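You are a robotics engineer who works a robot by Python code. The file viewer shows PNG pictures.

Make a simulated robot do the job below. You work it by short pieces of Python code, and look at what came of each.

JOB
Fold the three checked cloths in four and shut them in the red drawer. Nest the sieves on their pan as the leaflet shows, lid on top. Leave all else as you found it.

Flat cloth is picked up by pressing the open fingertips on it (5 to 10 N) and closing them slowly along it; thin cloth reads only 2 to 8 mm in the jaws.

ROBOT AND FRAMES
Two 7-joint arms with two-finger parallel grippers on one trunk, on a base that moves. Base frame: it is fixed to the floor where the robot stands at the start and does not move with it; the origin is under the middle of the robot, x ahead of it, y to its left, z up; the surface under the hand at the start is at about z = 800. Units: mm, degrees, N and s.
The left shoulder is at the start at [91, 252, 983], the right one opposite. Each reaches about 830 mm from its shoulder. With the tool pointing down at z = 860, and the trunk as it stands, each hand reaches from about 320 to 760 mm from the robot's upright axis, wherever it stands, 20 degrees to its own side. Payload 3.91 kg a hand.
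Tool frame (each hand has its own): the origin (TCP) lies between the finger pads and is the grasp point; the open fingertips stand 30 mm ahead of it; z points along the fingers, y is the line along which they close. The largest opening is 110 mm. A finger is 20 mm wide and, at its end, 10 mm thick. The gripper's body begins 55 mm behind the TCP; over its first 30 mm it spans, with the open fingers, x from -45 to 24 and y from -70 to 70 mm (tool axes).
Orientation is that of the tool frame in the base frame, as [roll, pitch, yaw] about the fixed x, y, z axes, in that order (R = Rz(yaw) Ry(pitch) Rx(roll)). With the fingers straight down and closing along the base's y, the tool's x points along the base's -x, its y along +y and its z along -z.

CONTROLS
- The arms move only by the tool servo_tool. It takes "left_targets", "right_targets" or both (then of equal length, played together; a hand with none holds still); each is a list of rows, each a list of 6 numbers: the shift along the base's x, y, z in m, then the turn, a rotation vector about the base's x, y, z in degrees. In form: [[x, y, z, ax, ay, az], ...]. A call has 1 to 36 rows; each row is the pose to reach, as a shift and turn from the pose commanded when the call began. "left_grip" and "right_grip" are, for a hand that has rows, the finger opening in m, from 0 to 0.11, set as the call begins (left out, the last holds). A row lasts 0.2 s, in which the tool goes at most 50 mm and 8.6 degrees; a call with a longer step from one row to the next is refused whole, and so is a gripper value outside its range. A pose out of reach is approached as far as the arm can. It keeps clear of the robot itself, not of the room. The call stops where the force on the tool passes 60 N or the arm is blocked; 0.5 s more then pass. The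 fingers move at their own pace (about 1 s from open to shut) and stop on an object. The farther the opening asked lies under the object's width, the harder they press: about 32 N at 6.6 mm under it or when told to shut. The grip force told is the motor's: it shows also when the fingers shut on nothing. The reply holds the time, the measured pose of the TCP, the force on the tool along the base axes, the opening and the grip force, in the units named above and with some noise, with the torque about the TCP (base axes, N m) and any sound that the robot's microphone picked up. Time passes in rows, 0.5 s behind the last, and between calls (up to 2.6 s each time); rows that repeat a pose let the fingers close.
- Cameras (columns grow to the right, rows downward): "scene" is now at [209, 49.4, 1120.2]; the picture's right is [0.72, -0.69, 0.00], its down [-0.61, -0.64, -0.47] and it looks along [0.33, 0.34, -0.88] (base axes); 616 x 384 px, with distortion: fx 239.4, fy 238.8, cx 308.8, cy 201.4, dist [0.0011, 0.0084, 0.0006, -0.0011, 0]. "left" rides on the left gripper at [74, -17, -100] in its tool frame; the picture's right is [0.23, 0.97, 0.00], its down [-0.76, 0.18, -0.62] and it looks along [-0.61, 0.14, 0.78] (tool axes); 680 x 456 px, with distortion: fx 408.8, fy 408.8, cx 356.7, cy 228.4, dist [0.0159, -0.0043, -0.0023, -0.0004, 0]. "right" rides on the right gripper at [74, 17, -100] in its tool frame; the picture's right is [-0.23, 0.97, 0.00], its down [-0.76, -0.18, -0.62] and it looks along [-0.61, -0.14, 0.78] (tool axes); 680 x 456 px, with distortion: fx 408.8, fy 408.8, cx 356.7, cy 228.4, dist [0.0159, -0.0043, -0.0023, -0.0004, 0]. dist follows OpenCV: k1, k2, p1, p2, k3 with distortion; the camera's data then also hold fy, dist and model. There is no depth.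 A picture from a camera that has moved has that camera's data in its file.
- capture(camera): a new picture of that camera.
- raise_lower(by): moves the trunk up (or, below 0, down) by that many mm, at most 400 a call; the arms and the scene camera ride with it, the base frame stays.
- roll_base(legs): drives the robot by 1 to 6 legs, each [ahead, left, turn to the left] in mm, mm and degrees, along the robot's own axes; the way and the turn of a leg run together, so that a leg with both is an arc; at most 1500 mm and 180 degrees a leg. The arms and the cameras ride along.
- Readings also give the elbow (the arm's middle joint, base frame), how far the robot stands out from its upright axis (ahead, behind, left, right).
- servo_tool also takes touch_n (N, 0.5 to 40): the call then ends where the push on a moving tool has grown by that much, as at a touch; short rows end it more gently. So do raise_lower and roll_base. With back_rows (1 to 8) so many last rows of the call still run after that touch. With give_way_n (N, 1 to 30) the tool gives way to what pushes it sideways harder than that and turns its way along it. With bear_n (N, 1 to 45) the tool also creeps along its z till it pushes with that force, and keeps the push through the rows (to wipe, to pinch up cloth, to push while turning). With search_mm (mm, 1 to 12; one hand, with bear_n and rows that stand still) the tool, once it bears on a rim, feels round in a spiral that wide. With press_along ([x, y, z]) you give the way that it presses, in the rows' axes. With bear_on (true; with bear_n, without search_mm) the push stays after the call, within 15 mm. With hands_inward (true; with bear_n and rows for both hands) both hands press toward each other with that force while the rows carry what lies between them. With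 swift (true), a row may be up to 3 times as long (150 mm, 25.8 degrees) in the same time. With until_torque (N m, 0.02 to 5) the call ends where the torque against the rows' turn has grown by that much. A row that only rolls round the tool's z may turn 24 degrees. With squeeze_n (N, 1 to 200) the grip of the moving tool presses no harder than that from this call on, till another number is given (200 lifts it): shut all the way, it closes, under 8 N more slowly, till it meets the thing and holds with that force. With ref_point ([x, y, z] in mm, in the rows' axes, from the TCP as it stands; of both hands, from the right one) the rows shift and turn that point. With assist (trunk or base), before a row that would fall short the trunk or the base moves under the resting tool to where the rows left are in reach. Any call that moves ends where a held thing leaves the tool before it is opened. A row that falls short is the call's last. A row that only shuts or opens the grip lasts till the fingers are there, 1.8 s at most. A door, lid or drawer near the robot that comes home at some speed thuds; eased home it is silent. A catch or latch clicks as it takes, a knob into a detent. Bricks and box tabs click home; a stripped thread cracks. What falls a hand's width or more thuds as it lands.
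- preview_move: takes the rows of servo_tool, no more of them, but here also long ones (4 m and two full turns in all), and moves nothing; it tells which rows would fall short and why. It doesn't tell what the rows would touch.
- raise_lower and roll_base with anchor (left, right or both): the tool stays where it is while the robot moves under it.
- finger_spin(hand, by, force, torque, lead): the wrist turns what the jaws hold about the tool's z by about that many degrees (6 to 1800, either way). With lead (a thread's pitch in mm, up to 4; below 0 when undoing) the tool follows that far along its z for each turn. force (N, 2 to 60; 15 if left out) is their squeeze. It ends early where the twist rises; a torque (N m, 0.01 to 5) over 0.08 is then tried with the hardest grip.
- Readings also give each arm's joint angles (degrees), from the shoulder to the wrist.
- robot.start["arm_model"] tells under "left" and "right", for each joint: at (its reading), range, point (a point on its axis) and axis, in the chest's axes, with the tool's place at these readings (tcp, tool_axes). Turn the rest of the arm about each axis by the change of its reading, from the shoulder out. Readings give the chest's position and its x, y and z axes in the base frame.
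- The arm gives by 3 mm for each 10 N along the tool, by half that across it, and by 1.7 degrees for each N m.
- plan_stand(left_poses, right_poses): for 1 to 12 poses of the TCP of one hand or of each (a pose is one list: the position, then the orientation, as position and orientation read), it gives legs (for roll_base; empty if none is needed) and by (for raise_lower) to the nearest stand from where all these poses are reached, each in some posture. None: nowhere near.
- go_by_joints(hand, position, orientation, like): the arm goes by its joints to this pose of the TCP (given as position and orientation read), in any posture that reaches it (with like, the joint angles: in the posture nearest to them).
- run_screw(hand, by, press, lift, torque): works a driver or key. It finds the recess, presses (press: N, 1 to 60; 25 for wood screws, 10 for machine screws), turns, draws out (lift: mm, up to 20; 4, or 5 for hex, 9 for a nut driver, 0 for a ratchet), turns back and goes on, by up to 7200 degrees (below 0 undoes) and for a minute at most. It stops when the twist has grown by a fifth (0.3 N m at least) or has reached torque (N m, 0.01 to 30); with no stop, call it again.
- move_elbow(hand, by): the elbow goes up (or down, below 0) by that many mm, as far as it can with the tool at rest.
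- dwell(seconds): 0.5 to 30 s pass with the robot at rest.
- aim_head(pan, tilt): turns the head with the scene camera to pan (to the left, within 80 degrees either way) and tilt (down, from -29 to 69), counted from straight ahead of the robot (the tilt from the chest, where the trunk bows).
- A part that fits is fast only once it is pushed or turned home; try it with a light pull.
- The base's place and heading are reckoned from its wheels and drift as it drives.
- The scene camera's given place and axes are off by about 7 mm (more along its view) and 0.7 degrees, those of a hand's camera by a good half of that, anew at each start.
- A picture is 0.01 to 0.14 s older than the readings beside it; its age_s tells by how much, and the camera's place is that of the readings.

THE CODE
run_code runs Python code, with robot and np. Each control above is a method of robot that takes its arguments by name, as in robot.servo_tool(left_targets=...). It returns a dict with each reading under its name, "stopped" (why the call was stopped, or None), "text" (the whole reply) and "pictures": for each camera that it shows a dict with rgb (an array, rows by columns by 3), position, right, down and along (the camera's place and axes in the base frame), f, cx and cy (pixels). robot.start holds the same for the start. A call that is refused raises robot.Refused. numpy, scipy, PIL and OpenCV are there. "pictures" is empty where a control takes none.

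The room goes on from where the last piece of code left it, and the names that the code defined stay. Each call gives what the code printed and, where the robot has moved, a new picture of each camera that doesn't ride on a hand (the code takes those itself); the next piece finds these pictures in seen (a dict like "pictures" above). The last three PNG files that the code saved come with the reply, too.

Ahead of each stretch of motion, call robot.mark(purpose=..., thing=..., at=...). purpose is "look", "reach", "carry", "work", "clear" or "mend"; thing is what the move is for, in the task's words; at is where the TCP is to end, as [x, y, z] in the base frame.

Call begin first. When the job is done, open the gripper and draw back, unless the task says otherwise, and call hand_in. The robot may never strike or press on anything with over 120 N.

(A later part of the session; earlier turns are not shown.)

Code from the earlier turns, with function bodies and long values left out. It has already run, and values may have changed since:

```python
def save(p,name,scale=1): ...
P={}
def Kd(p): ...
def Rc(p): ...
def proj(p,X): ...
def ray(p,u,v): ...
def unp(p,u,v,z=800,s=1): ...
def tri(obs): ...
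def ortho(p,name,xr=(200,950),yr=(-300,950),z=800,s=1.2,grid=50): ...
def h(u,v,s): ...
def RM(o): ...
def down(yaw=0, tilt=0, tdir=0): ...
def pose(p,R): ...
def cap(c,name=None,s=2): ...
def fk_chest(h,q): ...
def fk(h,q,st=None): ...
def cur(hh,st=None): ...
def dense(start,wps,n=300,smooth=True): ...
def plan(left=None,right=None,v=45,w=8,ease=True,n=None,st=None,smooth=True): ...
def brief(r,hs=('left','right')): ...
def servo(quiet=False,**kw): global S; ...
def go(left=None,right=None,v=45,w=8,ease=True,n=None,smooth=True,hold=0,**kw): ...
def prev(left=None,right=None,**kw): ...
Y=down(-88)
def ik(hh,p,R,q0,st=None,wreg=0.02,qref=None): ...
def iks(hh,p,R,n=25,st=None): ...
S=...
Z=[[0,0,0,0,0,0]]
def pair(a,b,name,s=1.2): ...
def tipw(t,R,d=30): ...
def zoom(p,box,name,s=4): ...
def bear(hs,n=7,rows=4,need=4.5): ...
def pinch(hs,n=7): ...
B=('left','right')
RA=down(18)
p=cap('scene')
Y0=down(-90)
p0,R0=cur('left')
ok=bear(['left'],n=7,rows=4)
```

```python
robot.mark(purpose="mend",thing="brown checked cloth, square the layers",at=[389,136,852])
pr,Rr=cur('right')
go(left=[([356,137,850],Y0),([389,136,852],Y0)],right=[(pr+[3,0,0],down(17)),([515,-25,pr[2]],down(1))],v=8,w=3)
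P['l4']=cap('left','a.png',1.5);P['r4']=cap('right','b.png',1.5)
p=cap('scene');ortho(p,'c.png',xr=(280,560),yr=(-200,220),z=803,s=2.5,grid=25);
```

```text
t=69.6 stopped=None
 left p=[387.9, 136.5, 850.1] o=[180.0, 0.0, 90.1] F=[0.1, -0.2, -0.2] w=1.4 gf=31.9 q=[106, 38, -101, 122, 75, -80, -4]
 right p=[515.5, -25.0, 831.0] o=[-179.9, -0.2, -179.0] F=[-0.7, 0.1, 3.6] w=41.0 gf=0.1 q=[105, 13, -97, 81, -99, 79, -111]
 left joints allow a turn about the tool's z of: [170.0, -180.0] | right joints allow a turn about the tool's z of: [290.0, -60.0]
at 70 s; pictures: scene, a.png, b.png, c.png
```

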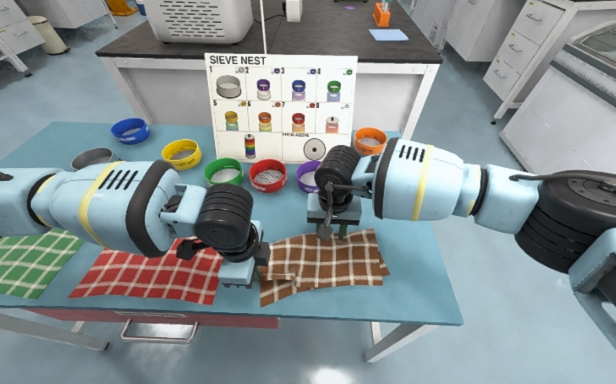

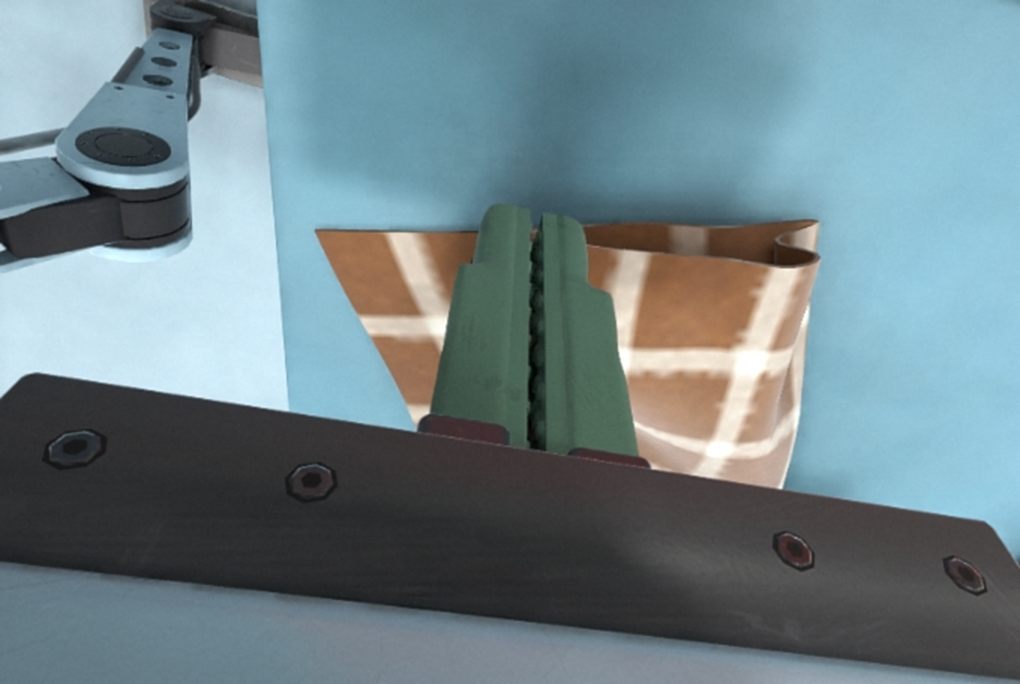

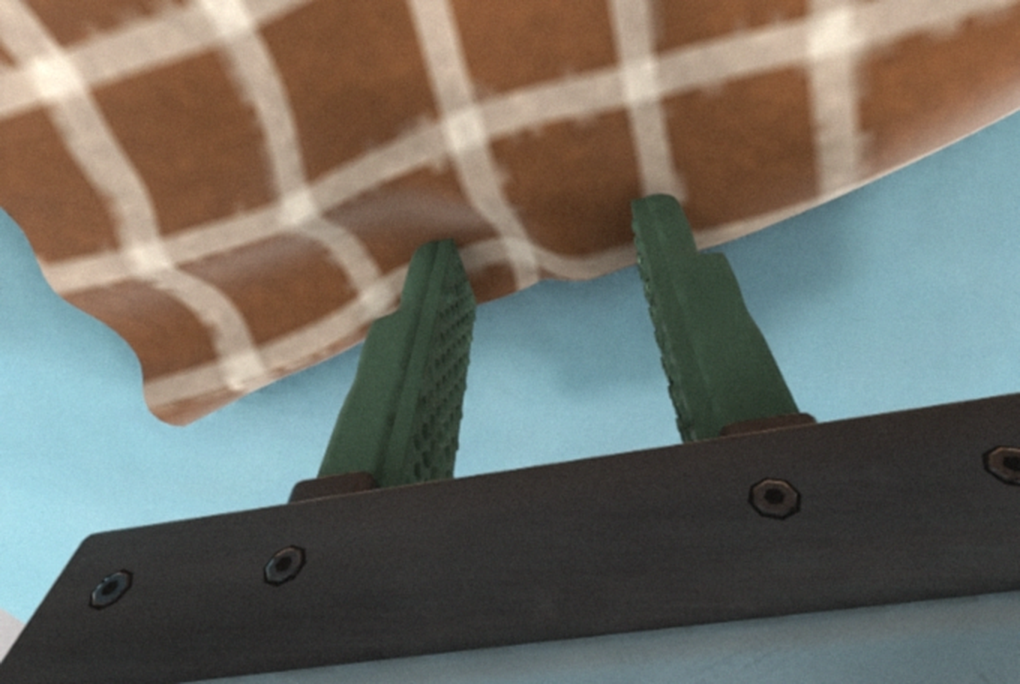

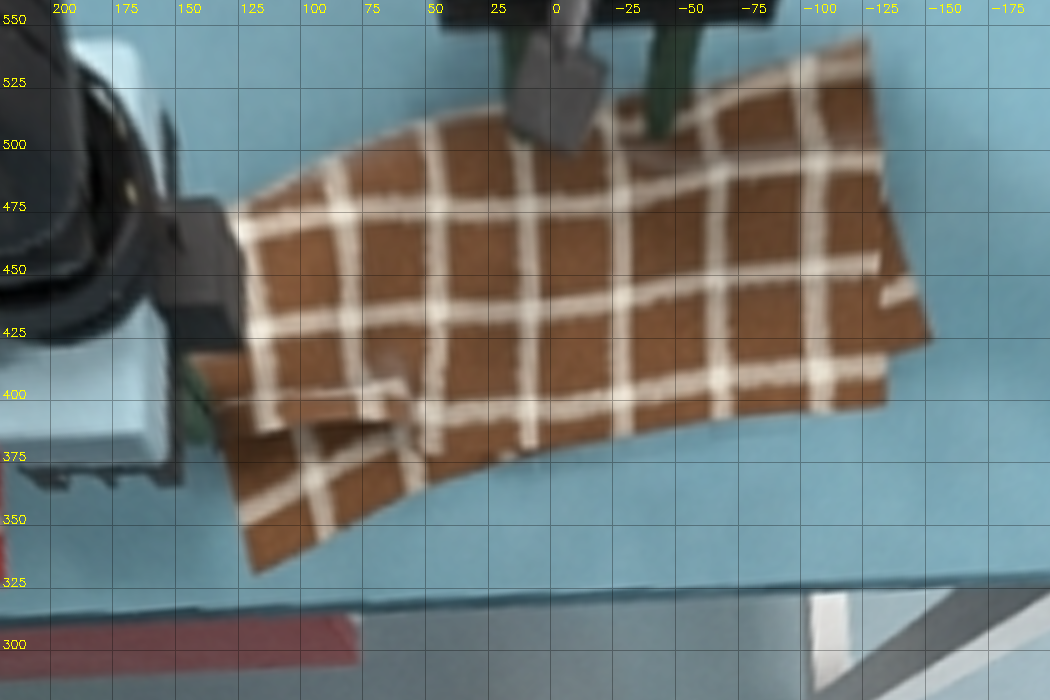

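```python
robot.mark(purpose="mend",thing="brown checked cloth, square the layers",at=[360,122,836])
go(left=[([366,124,850],down(-84)),([361,121,838],down(-82))],v=10)
P['l4']=cap('left','a.png',1.5)
p=cap('scene');ortho(p,'c.png',xr=(280,560),yr=(-200,220),z=803,s=2.5,grid=25);
```

```text
t=71.1 stopped=None
 left p=[361.4, 121.1, 837.5] o=[-179.8, -0.1, 98.0] F=[0.5, -0.1, 0.1] w=1.4 gf=31.9 q=[104, 36, -101, 125, 72, -81, 9]
 left joints allow a turn about the tool's z of: [180.0, -170.0]
at 71 s; pictures: scene, a.png, c.png
```

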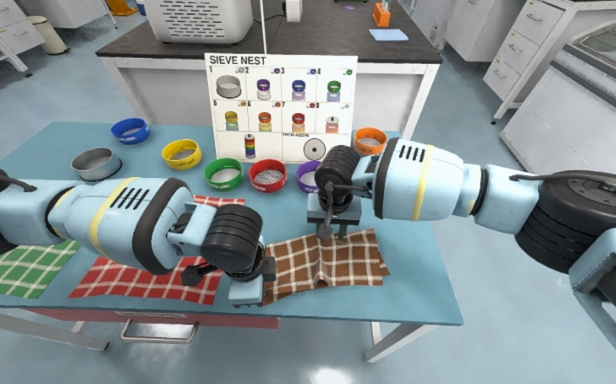

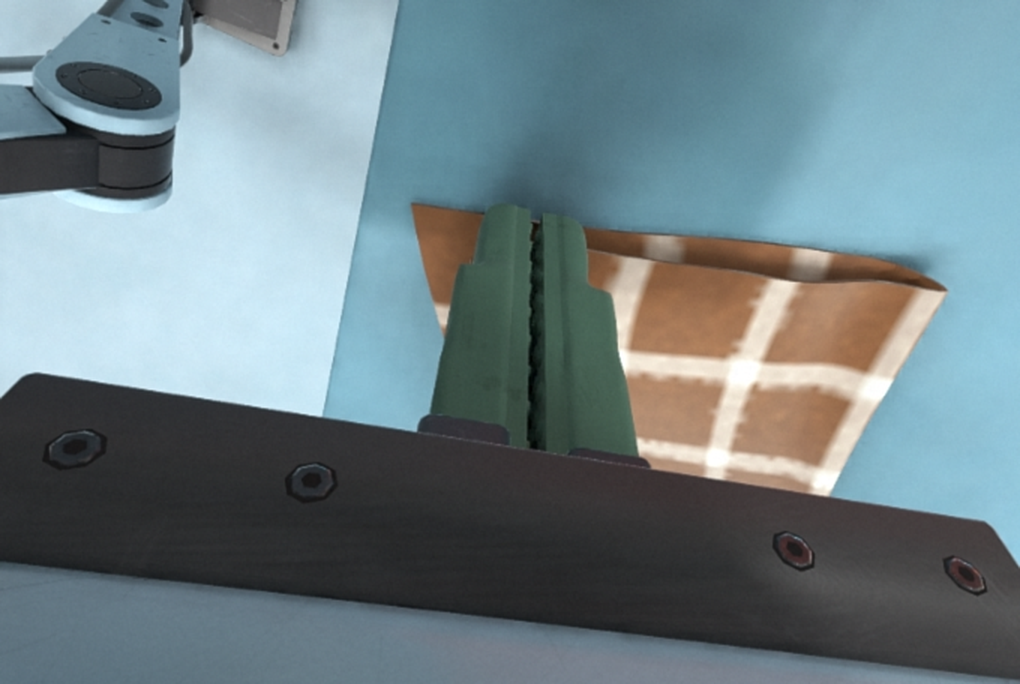

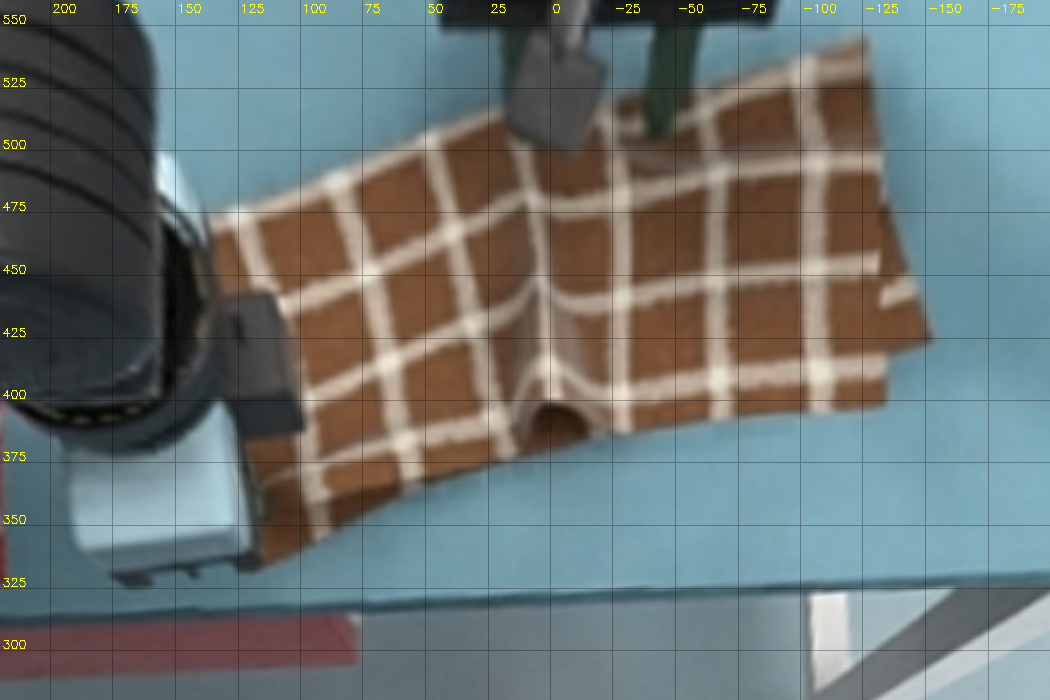

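```python
robot.mark(purpose="clear",thing="brown checked cloth",at=[420,180,930])
go(left=[([363,121,832],down(-82))],quiet=True)
servo(left_targets=Z*3,bear_n=3,left_grip=.032,quiet=True)
P['l4']=cap('left','b.png',1.5)
go(left=[([365,123,865],down(-82)),([440,170,940],Y)],right=[([515,-27,865],down(0)),([480,-90,940],down(-60))],v=35)
p=cap('scene');ortho(p,'c.png',xr=(280,560),yr=(-200,220),z=803,s=2.5,grid=25);
```

```text
t=75.1 stopped=None
 left p=[440.5, 170.9, 938.9] o=[180.0, 0.3, 92.2] F=[-0.1, 0.1, 0.0] w=32.5 gf=0.1 q=[114, 43, -92, 116, 88, -88, -14]
 right p=[480.1, -90.0, 937.5] o=[180.0, 0.2, 119.9] F=[0.2, 0.1, 0.1] w=41.1 gf=0.1 q=[112, 27, -90, 102, -93, 90, -45]
 left joints allow a turn about the tool's z of: [150.0, -180.0] | right joints allow a turn about the tool's z of: [220.0, -120.0]
at 75 s; pictures: scene, b.png, c.png
```

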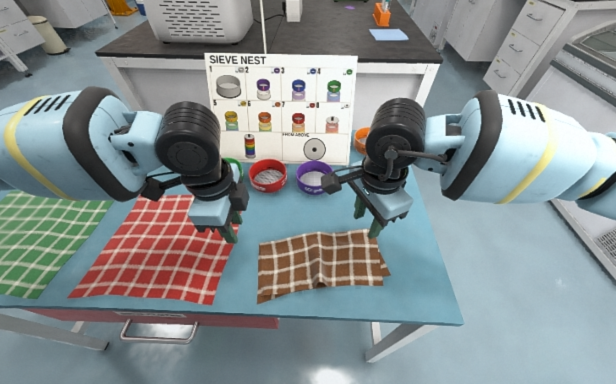

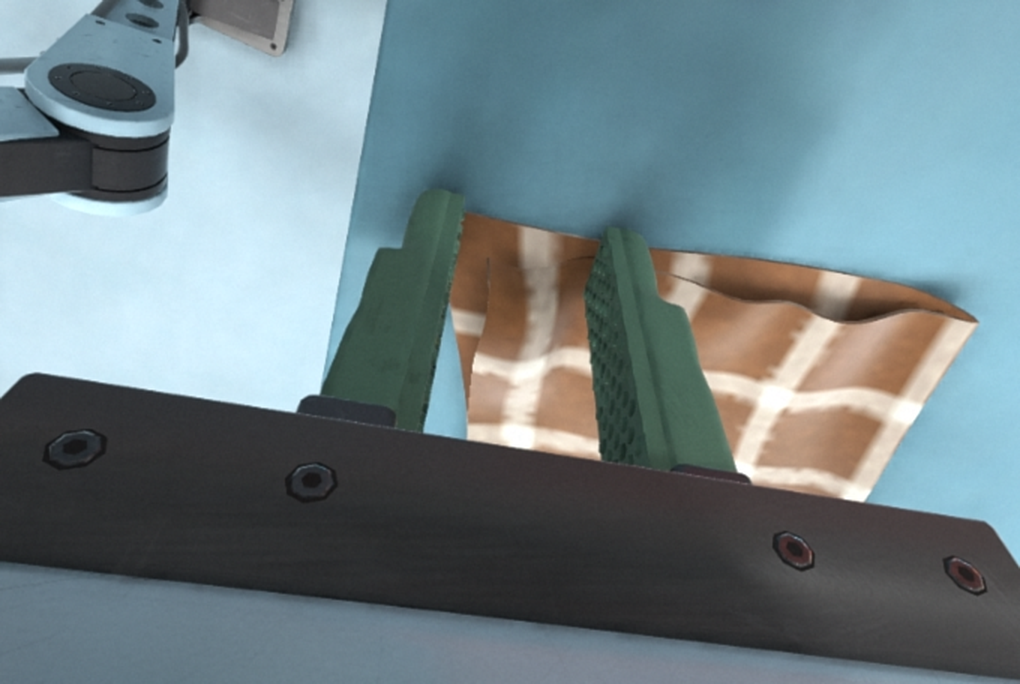

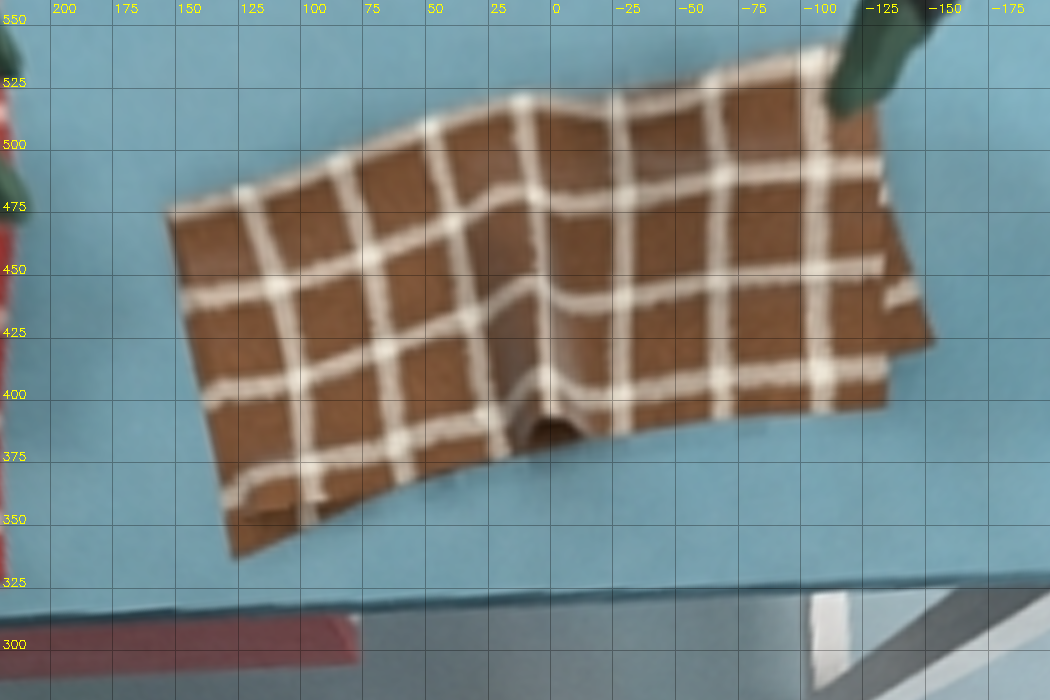

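```python
save(P['l4'],'a.png',1.5)
pl=cap('left','b.png',1.5); pr=cap('right','c.png',1.5)
for z in (0,300,600,750):
    print(z,unp(P['l4'],240,10,z,1.5).round(),unp(P['l4'],105,90,z,1.5).round(),unp(P['l4'],10,175,z,1.5).round())
print(S['stands out'],S['chest position'])
```

```text
0 [  24. -109.    0.] [-151. -288.    0.] [-297. -484.    0.]
300 [124. -12. 300.] [   6. -133.  300.] [ -93. -266.  300.]
600 [225.  85. 600.] [163.  21. 600.] [111. -48. 600.]
750 [275. 133. 750.] [241.  99. 750.] [213.  61. 750.]
[540.0, 290.0, 520.0, 440.0] [42.8, -0.1, 1158.1]
at 75 s; pictures: a.png, b.png, c.png
```

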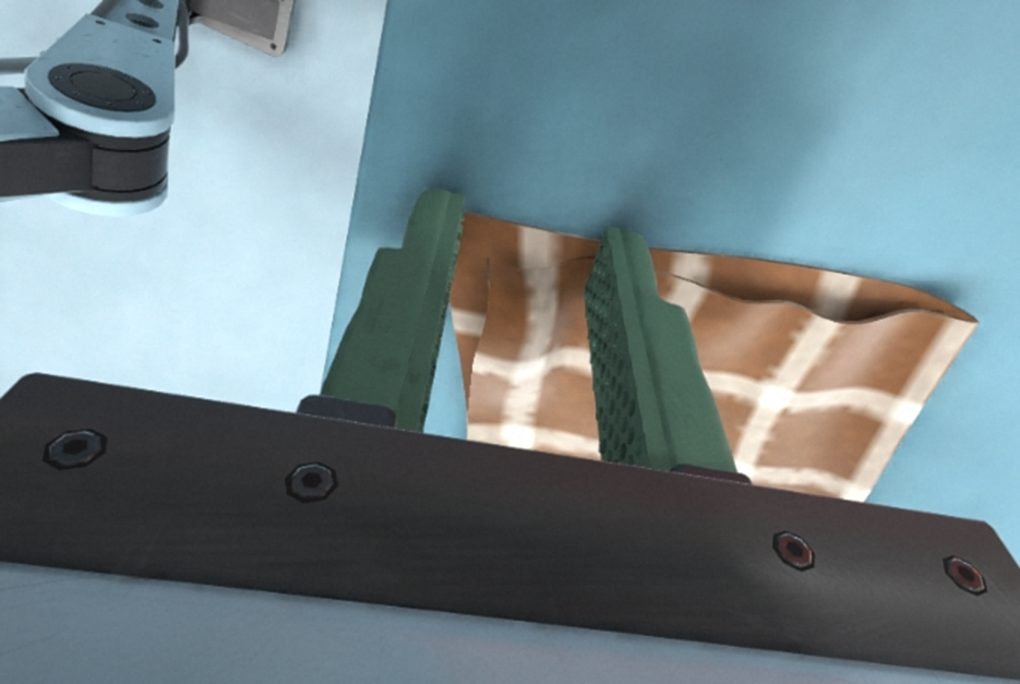

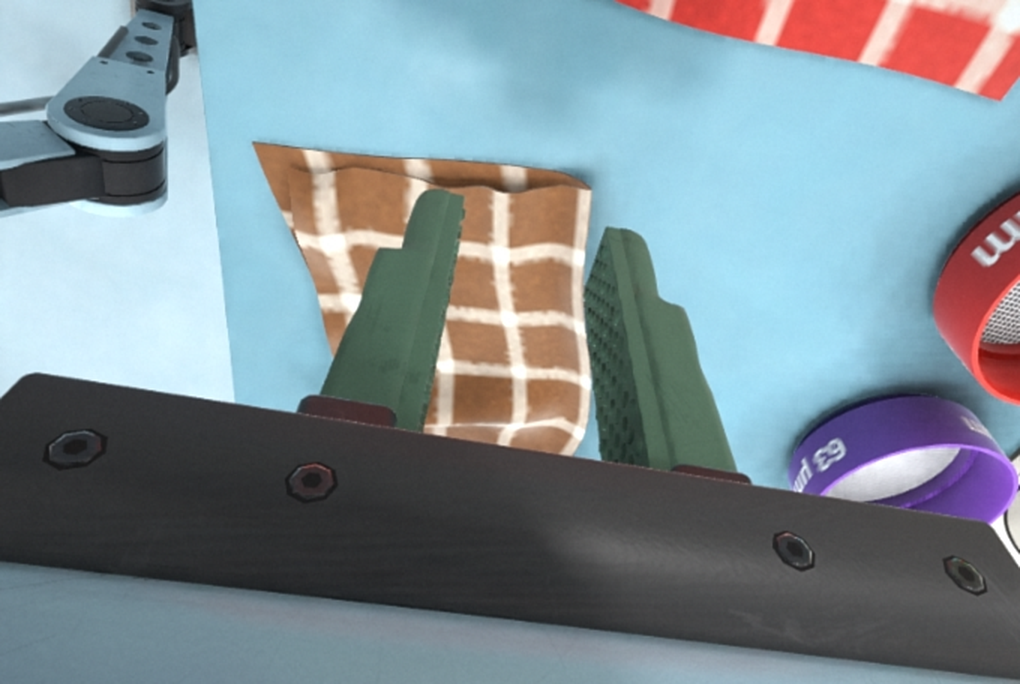

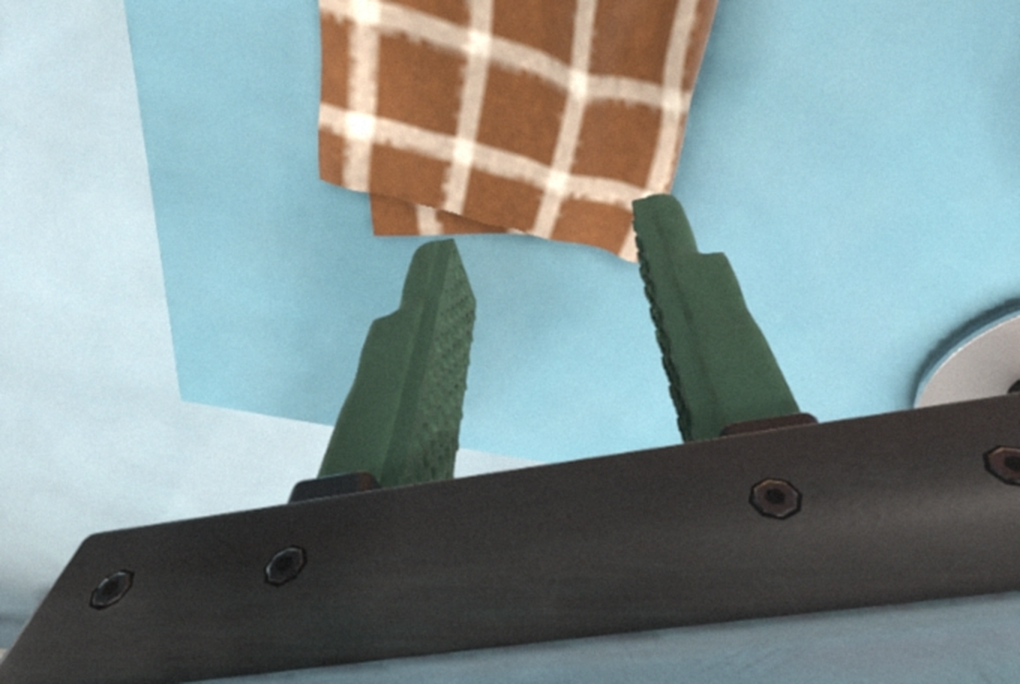

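```python
robot.mark(purpose="reach",thing="red checked cloth",at=[410,535,939])
S=robot.roll_base(legs=[[-30,362,0]]);brief(S);print(S['robot x, y, heading'])
p=cap('scene','a.png',2);P['s5']=p;ortho(p,'c.png',xr=(260,660),yr=(150,600),z=802,s=2.2,grid=25);
P['l5']=cap('left');P['r5']=cap('right');pair(P['l5'],P['r5'],'b.png')
```

```text
t=79.0 stopped=None
 left p=[416.0, 534.3, 938.6] o=[180.0, 0.3, 91.7] F=[-0.1, 0.1, -0.1] w=32.5 gf=0.1 q=[114, 43, -92, 116, 88, -87, -14]
 right p=[453.7, 273.8, 937.0] o=[180.0, 0.2, 119.6] F=[0.3, 0.1, 0.1] w=41.1 gf=0.0 q=[112, 27, -90, 102, -93, 90, -45]
[-21.1, 370.7, -0.4]
at 79 s; pictures: scene, a.png, c.png, b.png
```

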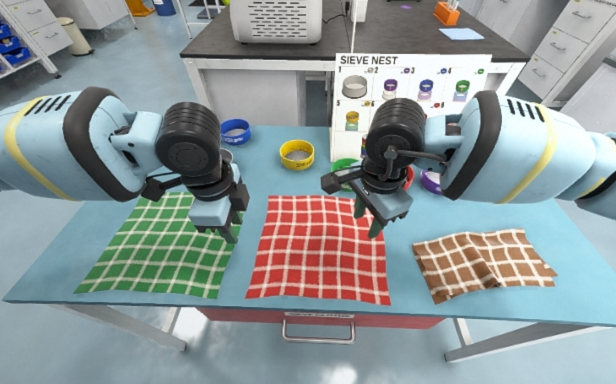

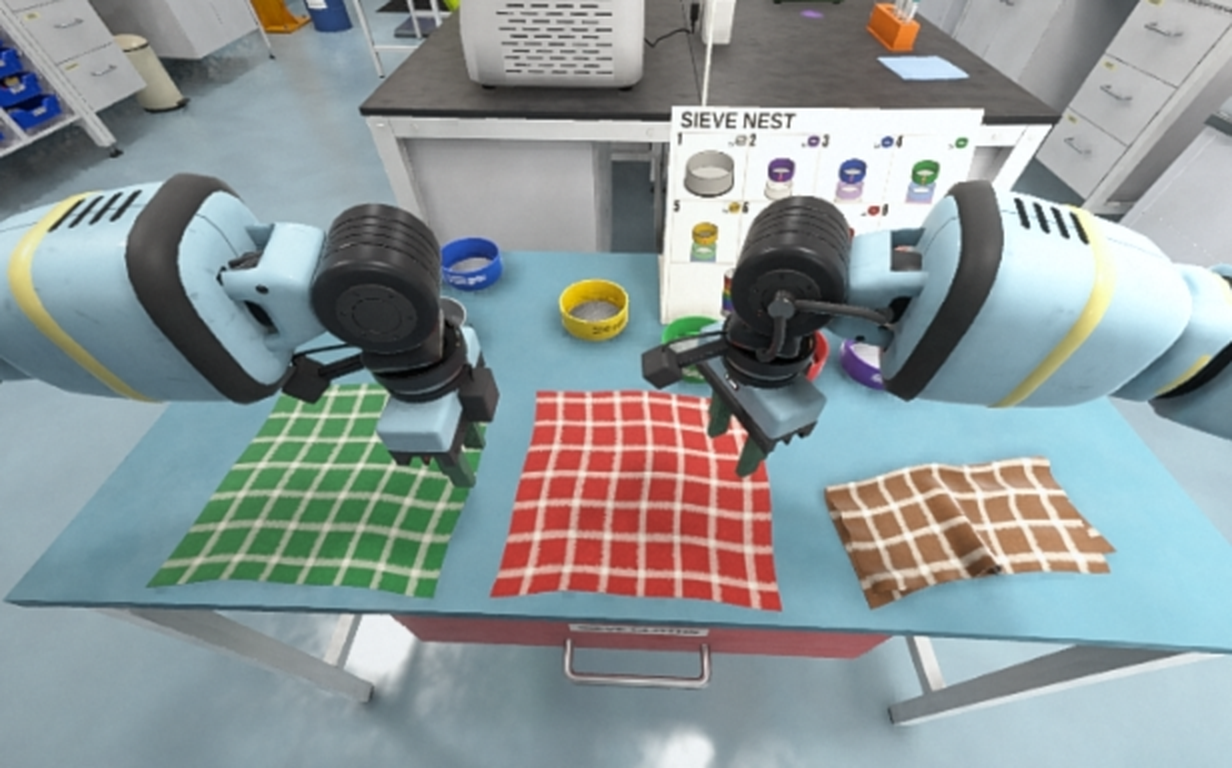

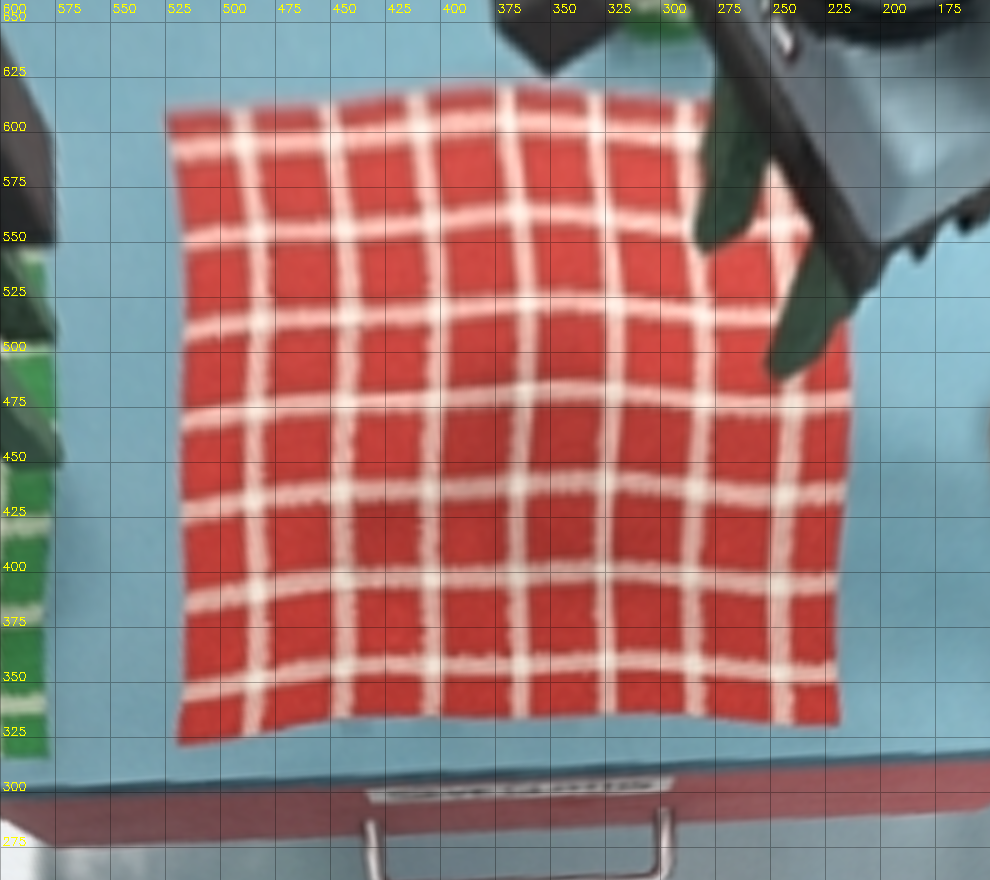

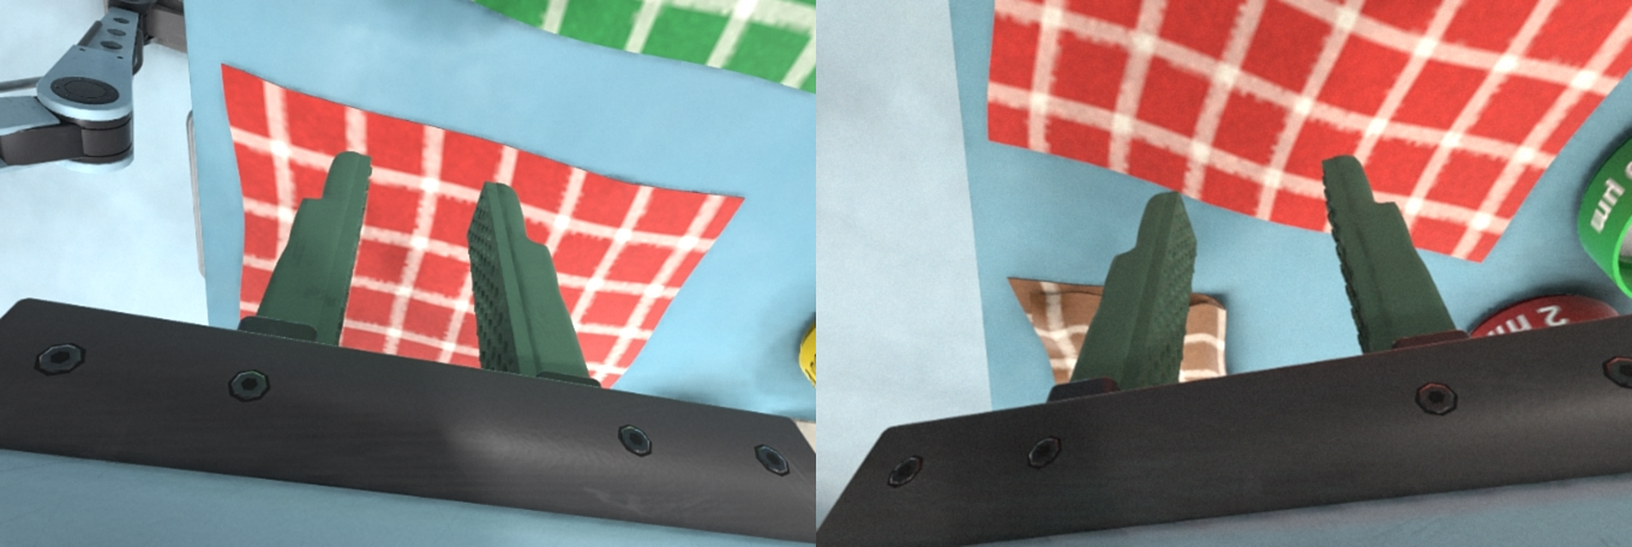

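```python
a,b=unp(P['l5'],221,63,801,1.2),unp(P['l5'],746,198,801,1.2); c,d=unp(P['r5'],172,140,801,1.2),unp(P['r5'],666,262,801,1.2)
print(a.round(1),b.round(1),c.round(1),d.round(1))
mL=(a+b)/2+[1.5,-34,0]; mR=(c+d)/2+[0,30,0]; print(mL,mR)
robot.mark(purpose="reach",thing="red checked cloth, ends of the middle line",at=[round(mL[0]),round(mL[1]),831])
go(left=[([mL[0]-3,mL[1]+3,880],Y),([mL[0],mL[1],834],Y)],right=[([mR[0],mR[1],880],Y),([mR[0],mR[1],834],Y)],left_grip=.04,right_grip=.04,v=30)
ok=bear(B,n=7,rows=3)
P['l4']=cap('left');P['r4']=cap('right');pair(P['l4'],P['r4'],'b.png')
robot.mark(purpose="work",thing="red checked cloth, pinch the middle line",at=[round(mL[0]),round(mL[1]),830])
if ok: pinch(B)
P['l4']=cap('left');P['r4']=cap('right');pair(P['l4'],P['r4'],'a.png')
p=cap('scene');ortho(p,'c.png',xr=(260,660),yr=(150,600),z=802,s=2.2,grid=25);
```

```text
[322.  519.2 801. ] [601.  519.6 801. ] [338.6 211.5 801. ] [622.4 214.3 801. ]
[462.97587277 485.40515541 801.        ] [480.50708002 242.85504048 801.        ]
t=80.8 stopped=None
 left p=[462.5, 485.9, 833.6] o=[-180.0, 0.2, 92.1] F=[-0.1, 0.0, 0.1] w=40.5 gf=0.0 q=[104, 30, -97, 98, 79, -79, -18]
 right p=[480.5, 243.3, 834.2] o=[179.8, 0.0, 91.9] F=[0.1, 0.1, -0.1] w=41.1 gf=0.1 q=[102, 29, -94, 94, -102, 81, -26]
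 left joints allow a turn about the tool's z of: [150.0, -190.0] | right joints allow a turn about the tool's z of: [200.0, -140.0]
bear [8.9, 6.9] [829.9, 830.3]
t=84.4 stopped=None
 left p=[462.2, 484.4, 829.7] o=[179.7, 0.3, 91.9] F=[-0.2, -2.7, 6.0] w=2.4 gf=23.3 q=[104, 30, -97, 98, 78, -78, -18]
 right p=[479.4, 244.7, 830.0] o=[179.8, -0.2, 92.2] F=[0.0, 2.4, 7.1] w=2.2 gf=31.3 q=[102, 28, -94, 93, -103, 80, -26]
 left joints allow a turn about the tool's z of: [150.0, -190.0] | right joints allow a turn about the tool's z of: [200.0, -140.0]
at 84 s; pictures: scene, b.png, a.png, c.png
```

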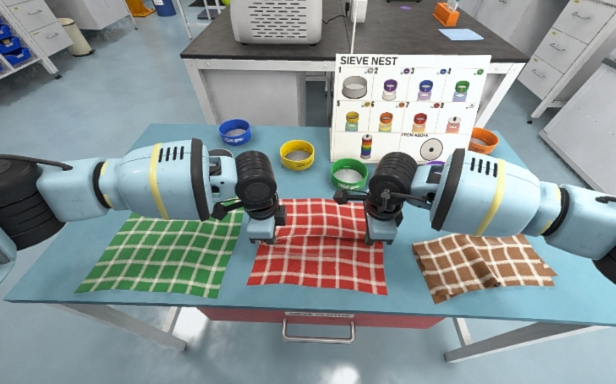

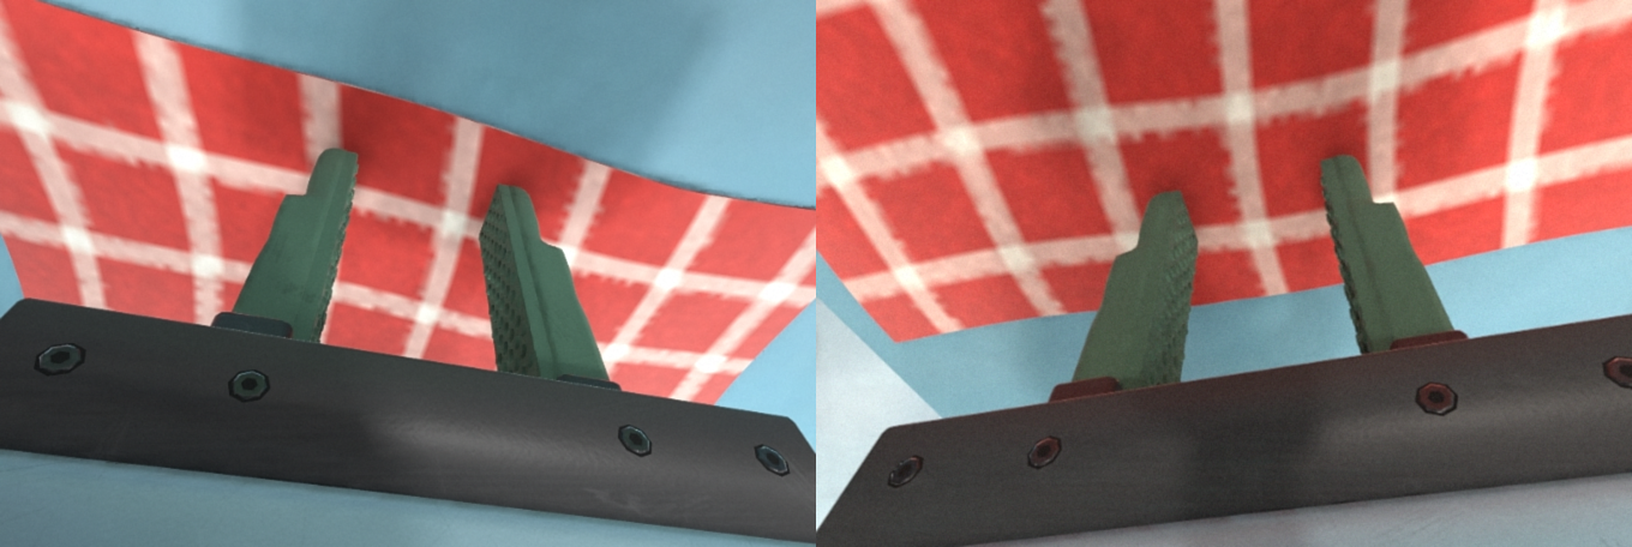

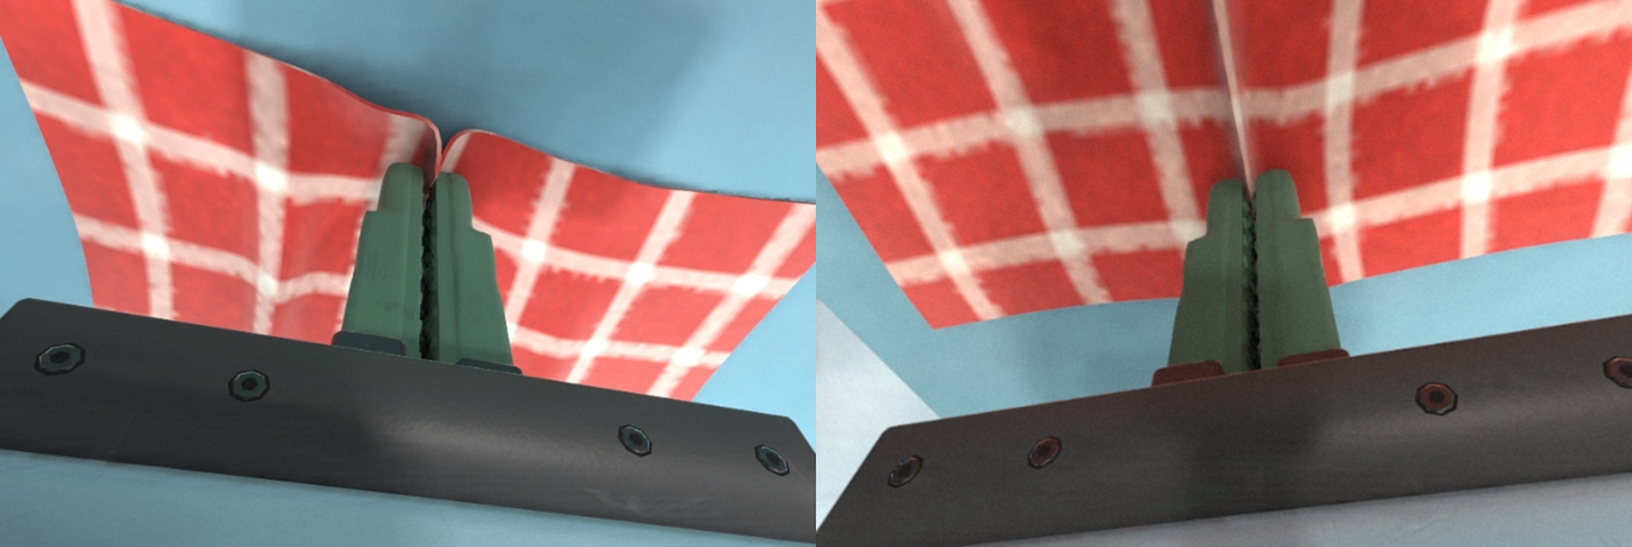

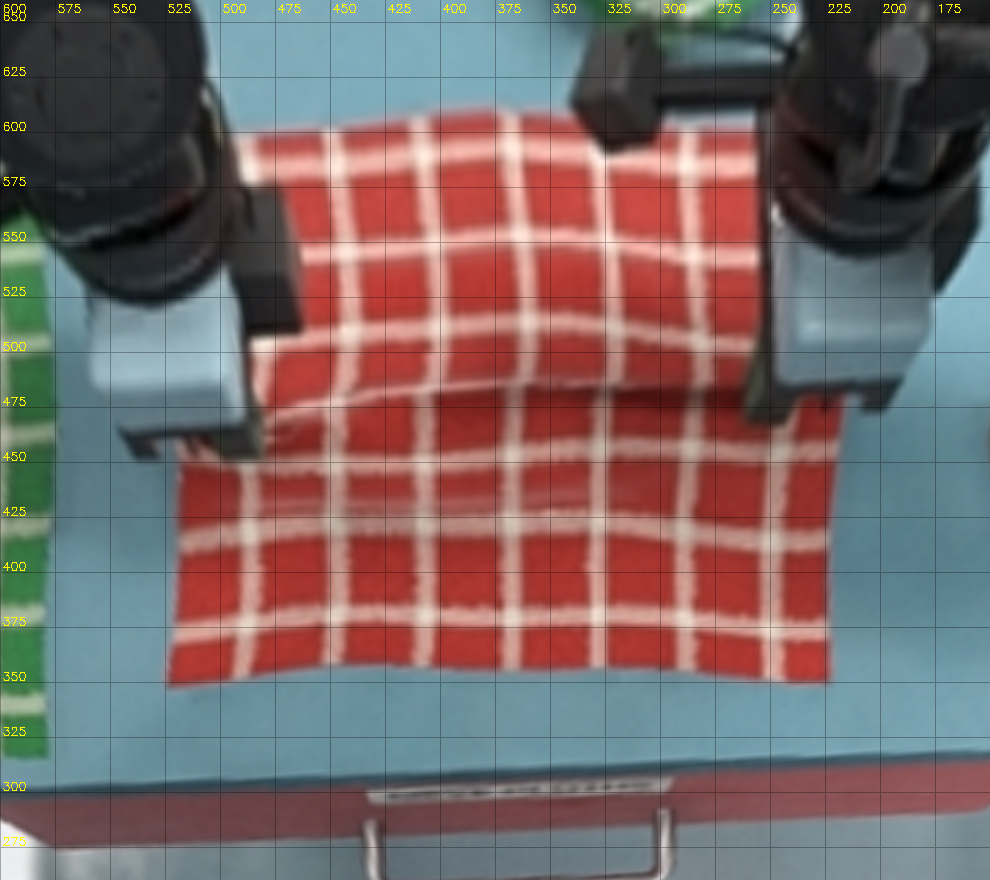

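```python
robot.mark(purpose="work",thing="red checked cloth, first fold",at=[505,484,972])
go(left=[([466,483,885],Y),([497,483,972],Y)],right=[([481,246,885],Y),([507,246,972],Y)],v=25)
P['l4']=cap('left');P['r4']=cap('right');pair(P['l4'],P['r4'],'a.png')
zoom(cap('scene'),(200,130,440,340),'c.png')
```

```text
t=86.4 stopped=None
 left p=[496.9, 484.1, 969.5] o=[-179.7, -0.1, 92.0] F=[0.0, -0.6, -0.2] w=2.4 gf=23.5 q=[116, 29, -89, 94, 91, -91, -22]
 right p=[508.0, 245.1, 968.9] o=[-179.6, 0.3, 91.6] F=[0.0, 0.8, -0.3] w=2.0 gf=30.9 q=[114, 27, -86, 90, -91, 94, -29]
 left joints allow a turn about the tool's z of: [150.0, -190.0] | right joints allow a turn about the tool's z of: [200.0, -140.0]
at 87 s; pictures: scene, a.png, c.png
```

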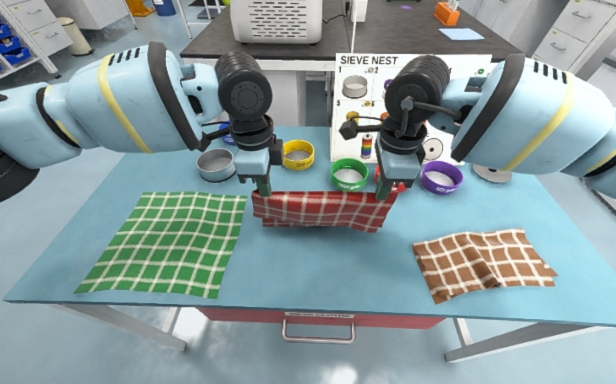

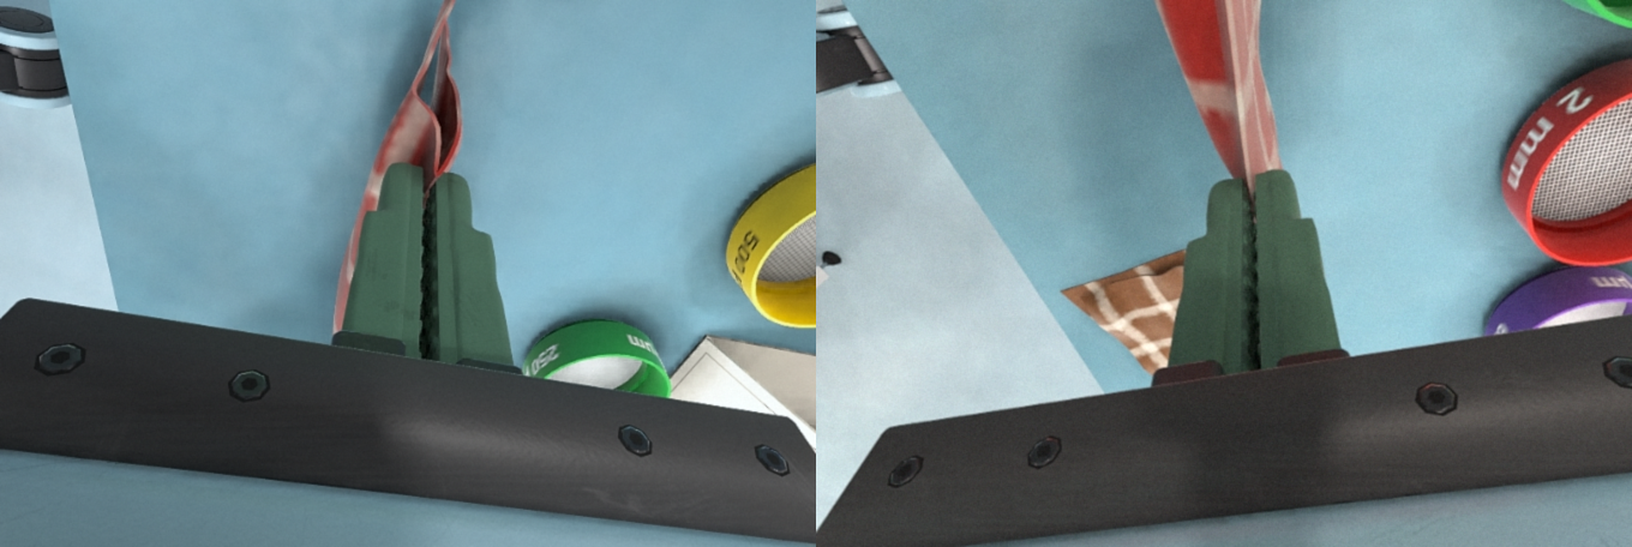

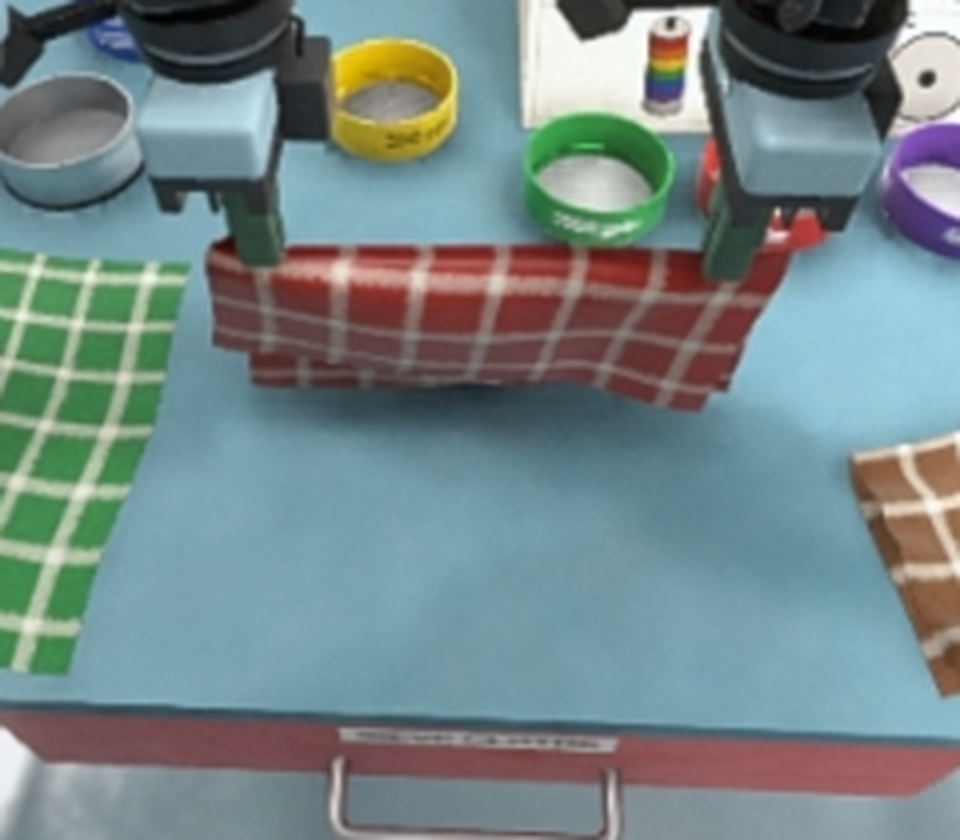

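```python
robot.mark(purpose="work",thing="red checked cloth, first fold",at=[340,483,838])
def lay(xl,yl,xr,yr,dx=-148):
    def one(x,y): return [tipw([x+dx*.35,y,903],down(-88,8,0)),tipw([x+dx*.75,y,846],down(-88,18,0)),tipw([x+dx,y,811],down(-88,25,0))]
    return one(xl,yl),one(xr,yr)
L,R_=lay(497,483,507,246)
go(left=L,right=R_,v=22)
P['l4']=cap('left');P['r4']=cap('right');pair(P['l4'],P['r4'],'a.png')
p=cap('scene');ortho(p,'c.png',xr=(260,660),yr=(150,600),z=803,s=2.2,grid=25);
```

```text
t=90.7 stopped=None
 left p=[336.5, 482.6, 838.4] o=[155.1, 0.9, 92.1] F=[-0.2, -1.1, 0.7] w=2.4 gf=22.9 q=[101, 34, -107, 136, 39, -90, 21]
 right p=[346.3, 244.5, 837.8] o=[155.0, 0.9, 91.8] F=[0.4, 1.1, 0.6] w=2.0 gf=31.2 q=[98, 36, -104, 135, -142, 89, 11]
 left joints allow a turn about the tool's z of: [230.0, -240.0] | right joints allow a turn about the tool's z of: [200.0, -220.0]
at 91 s; pictures: scene, a.png, c.png
```

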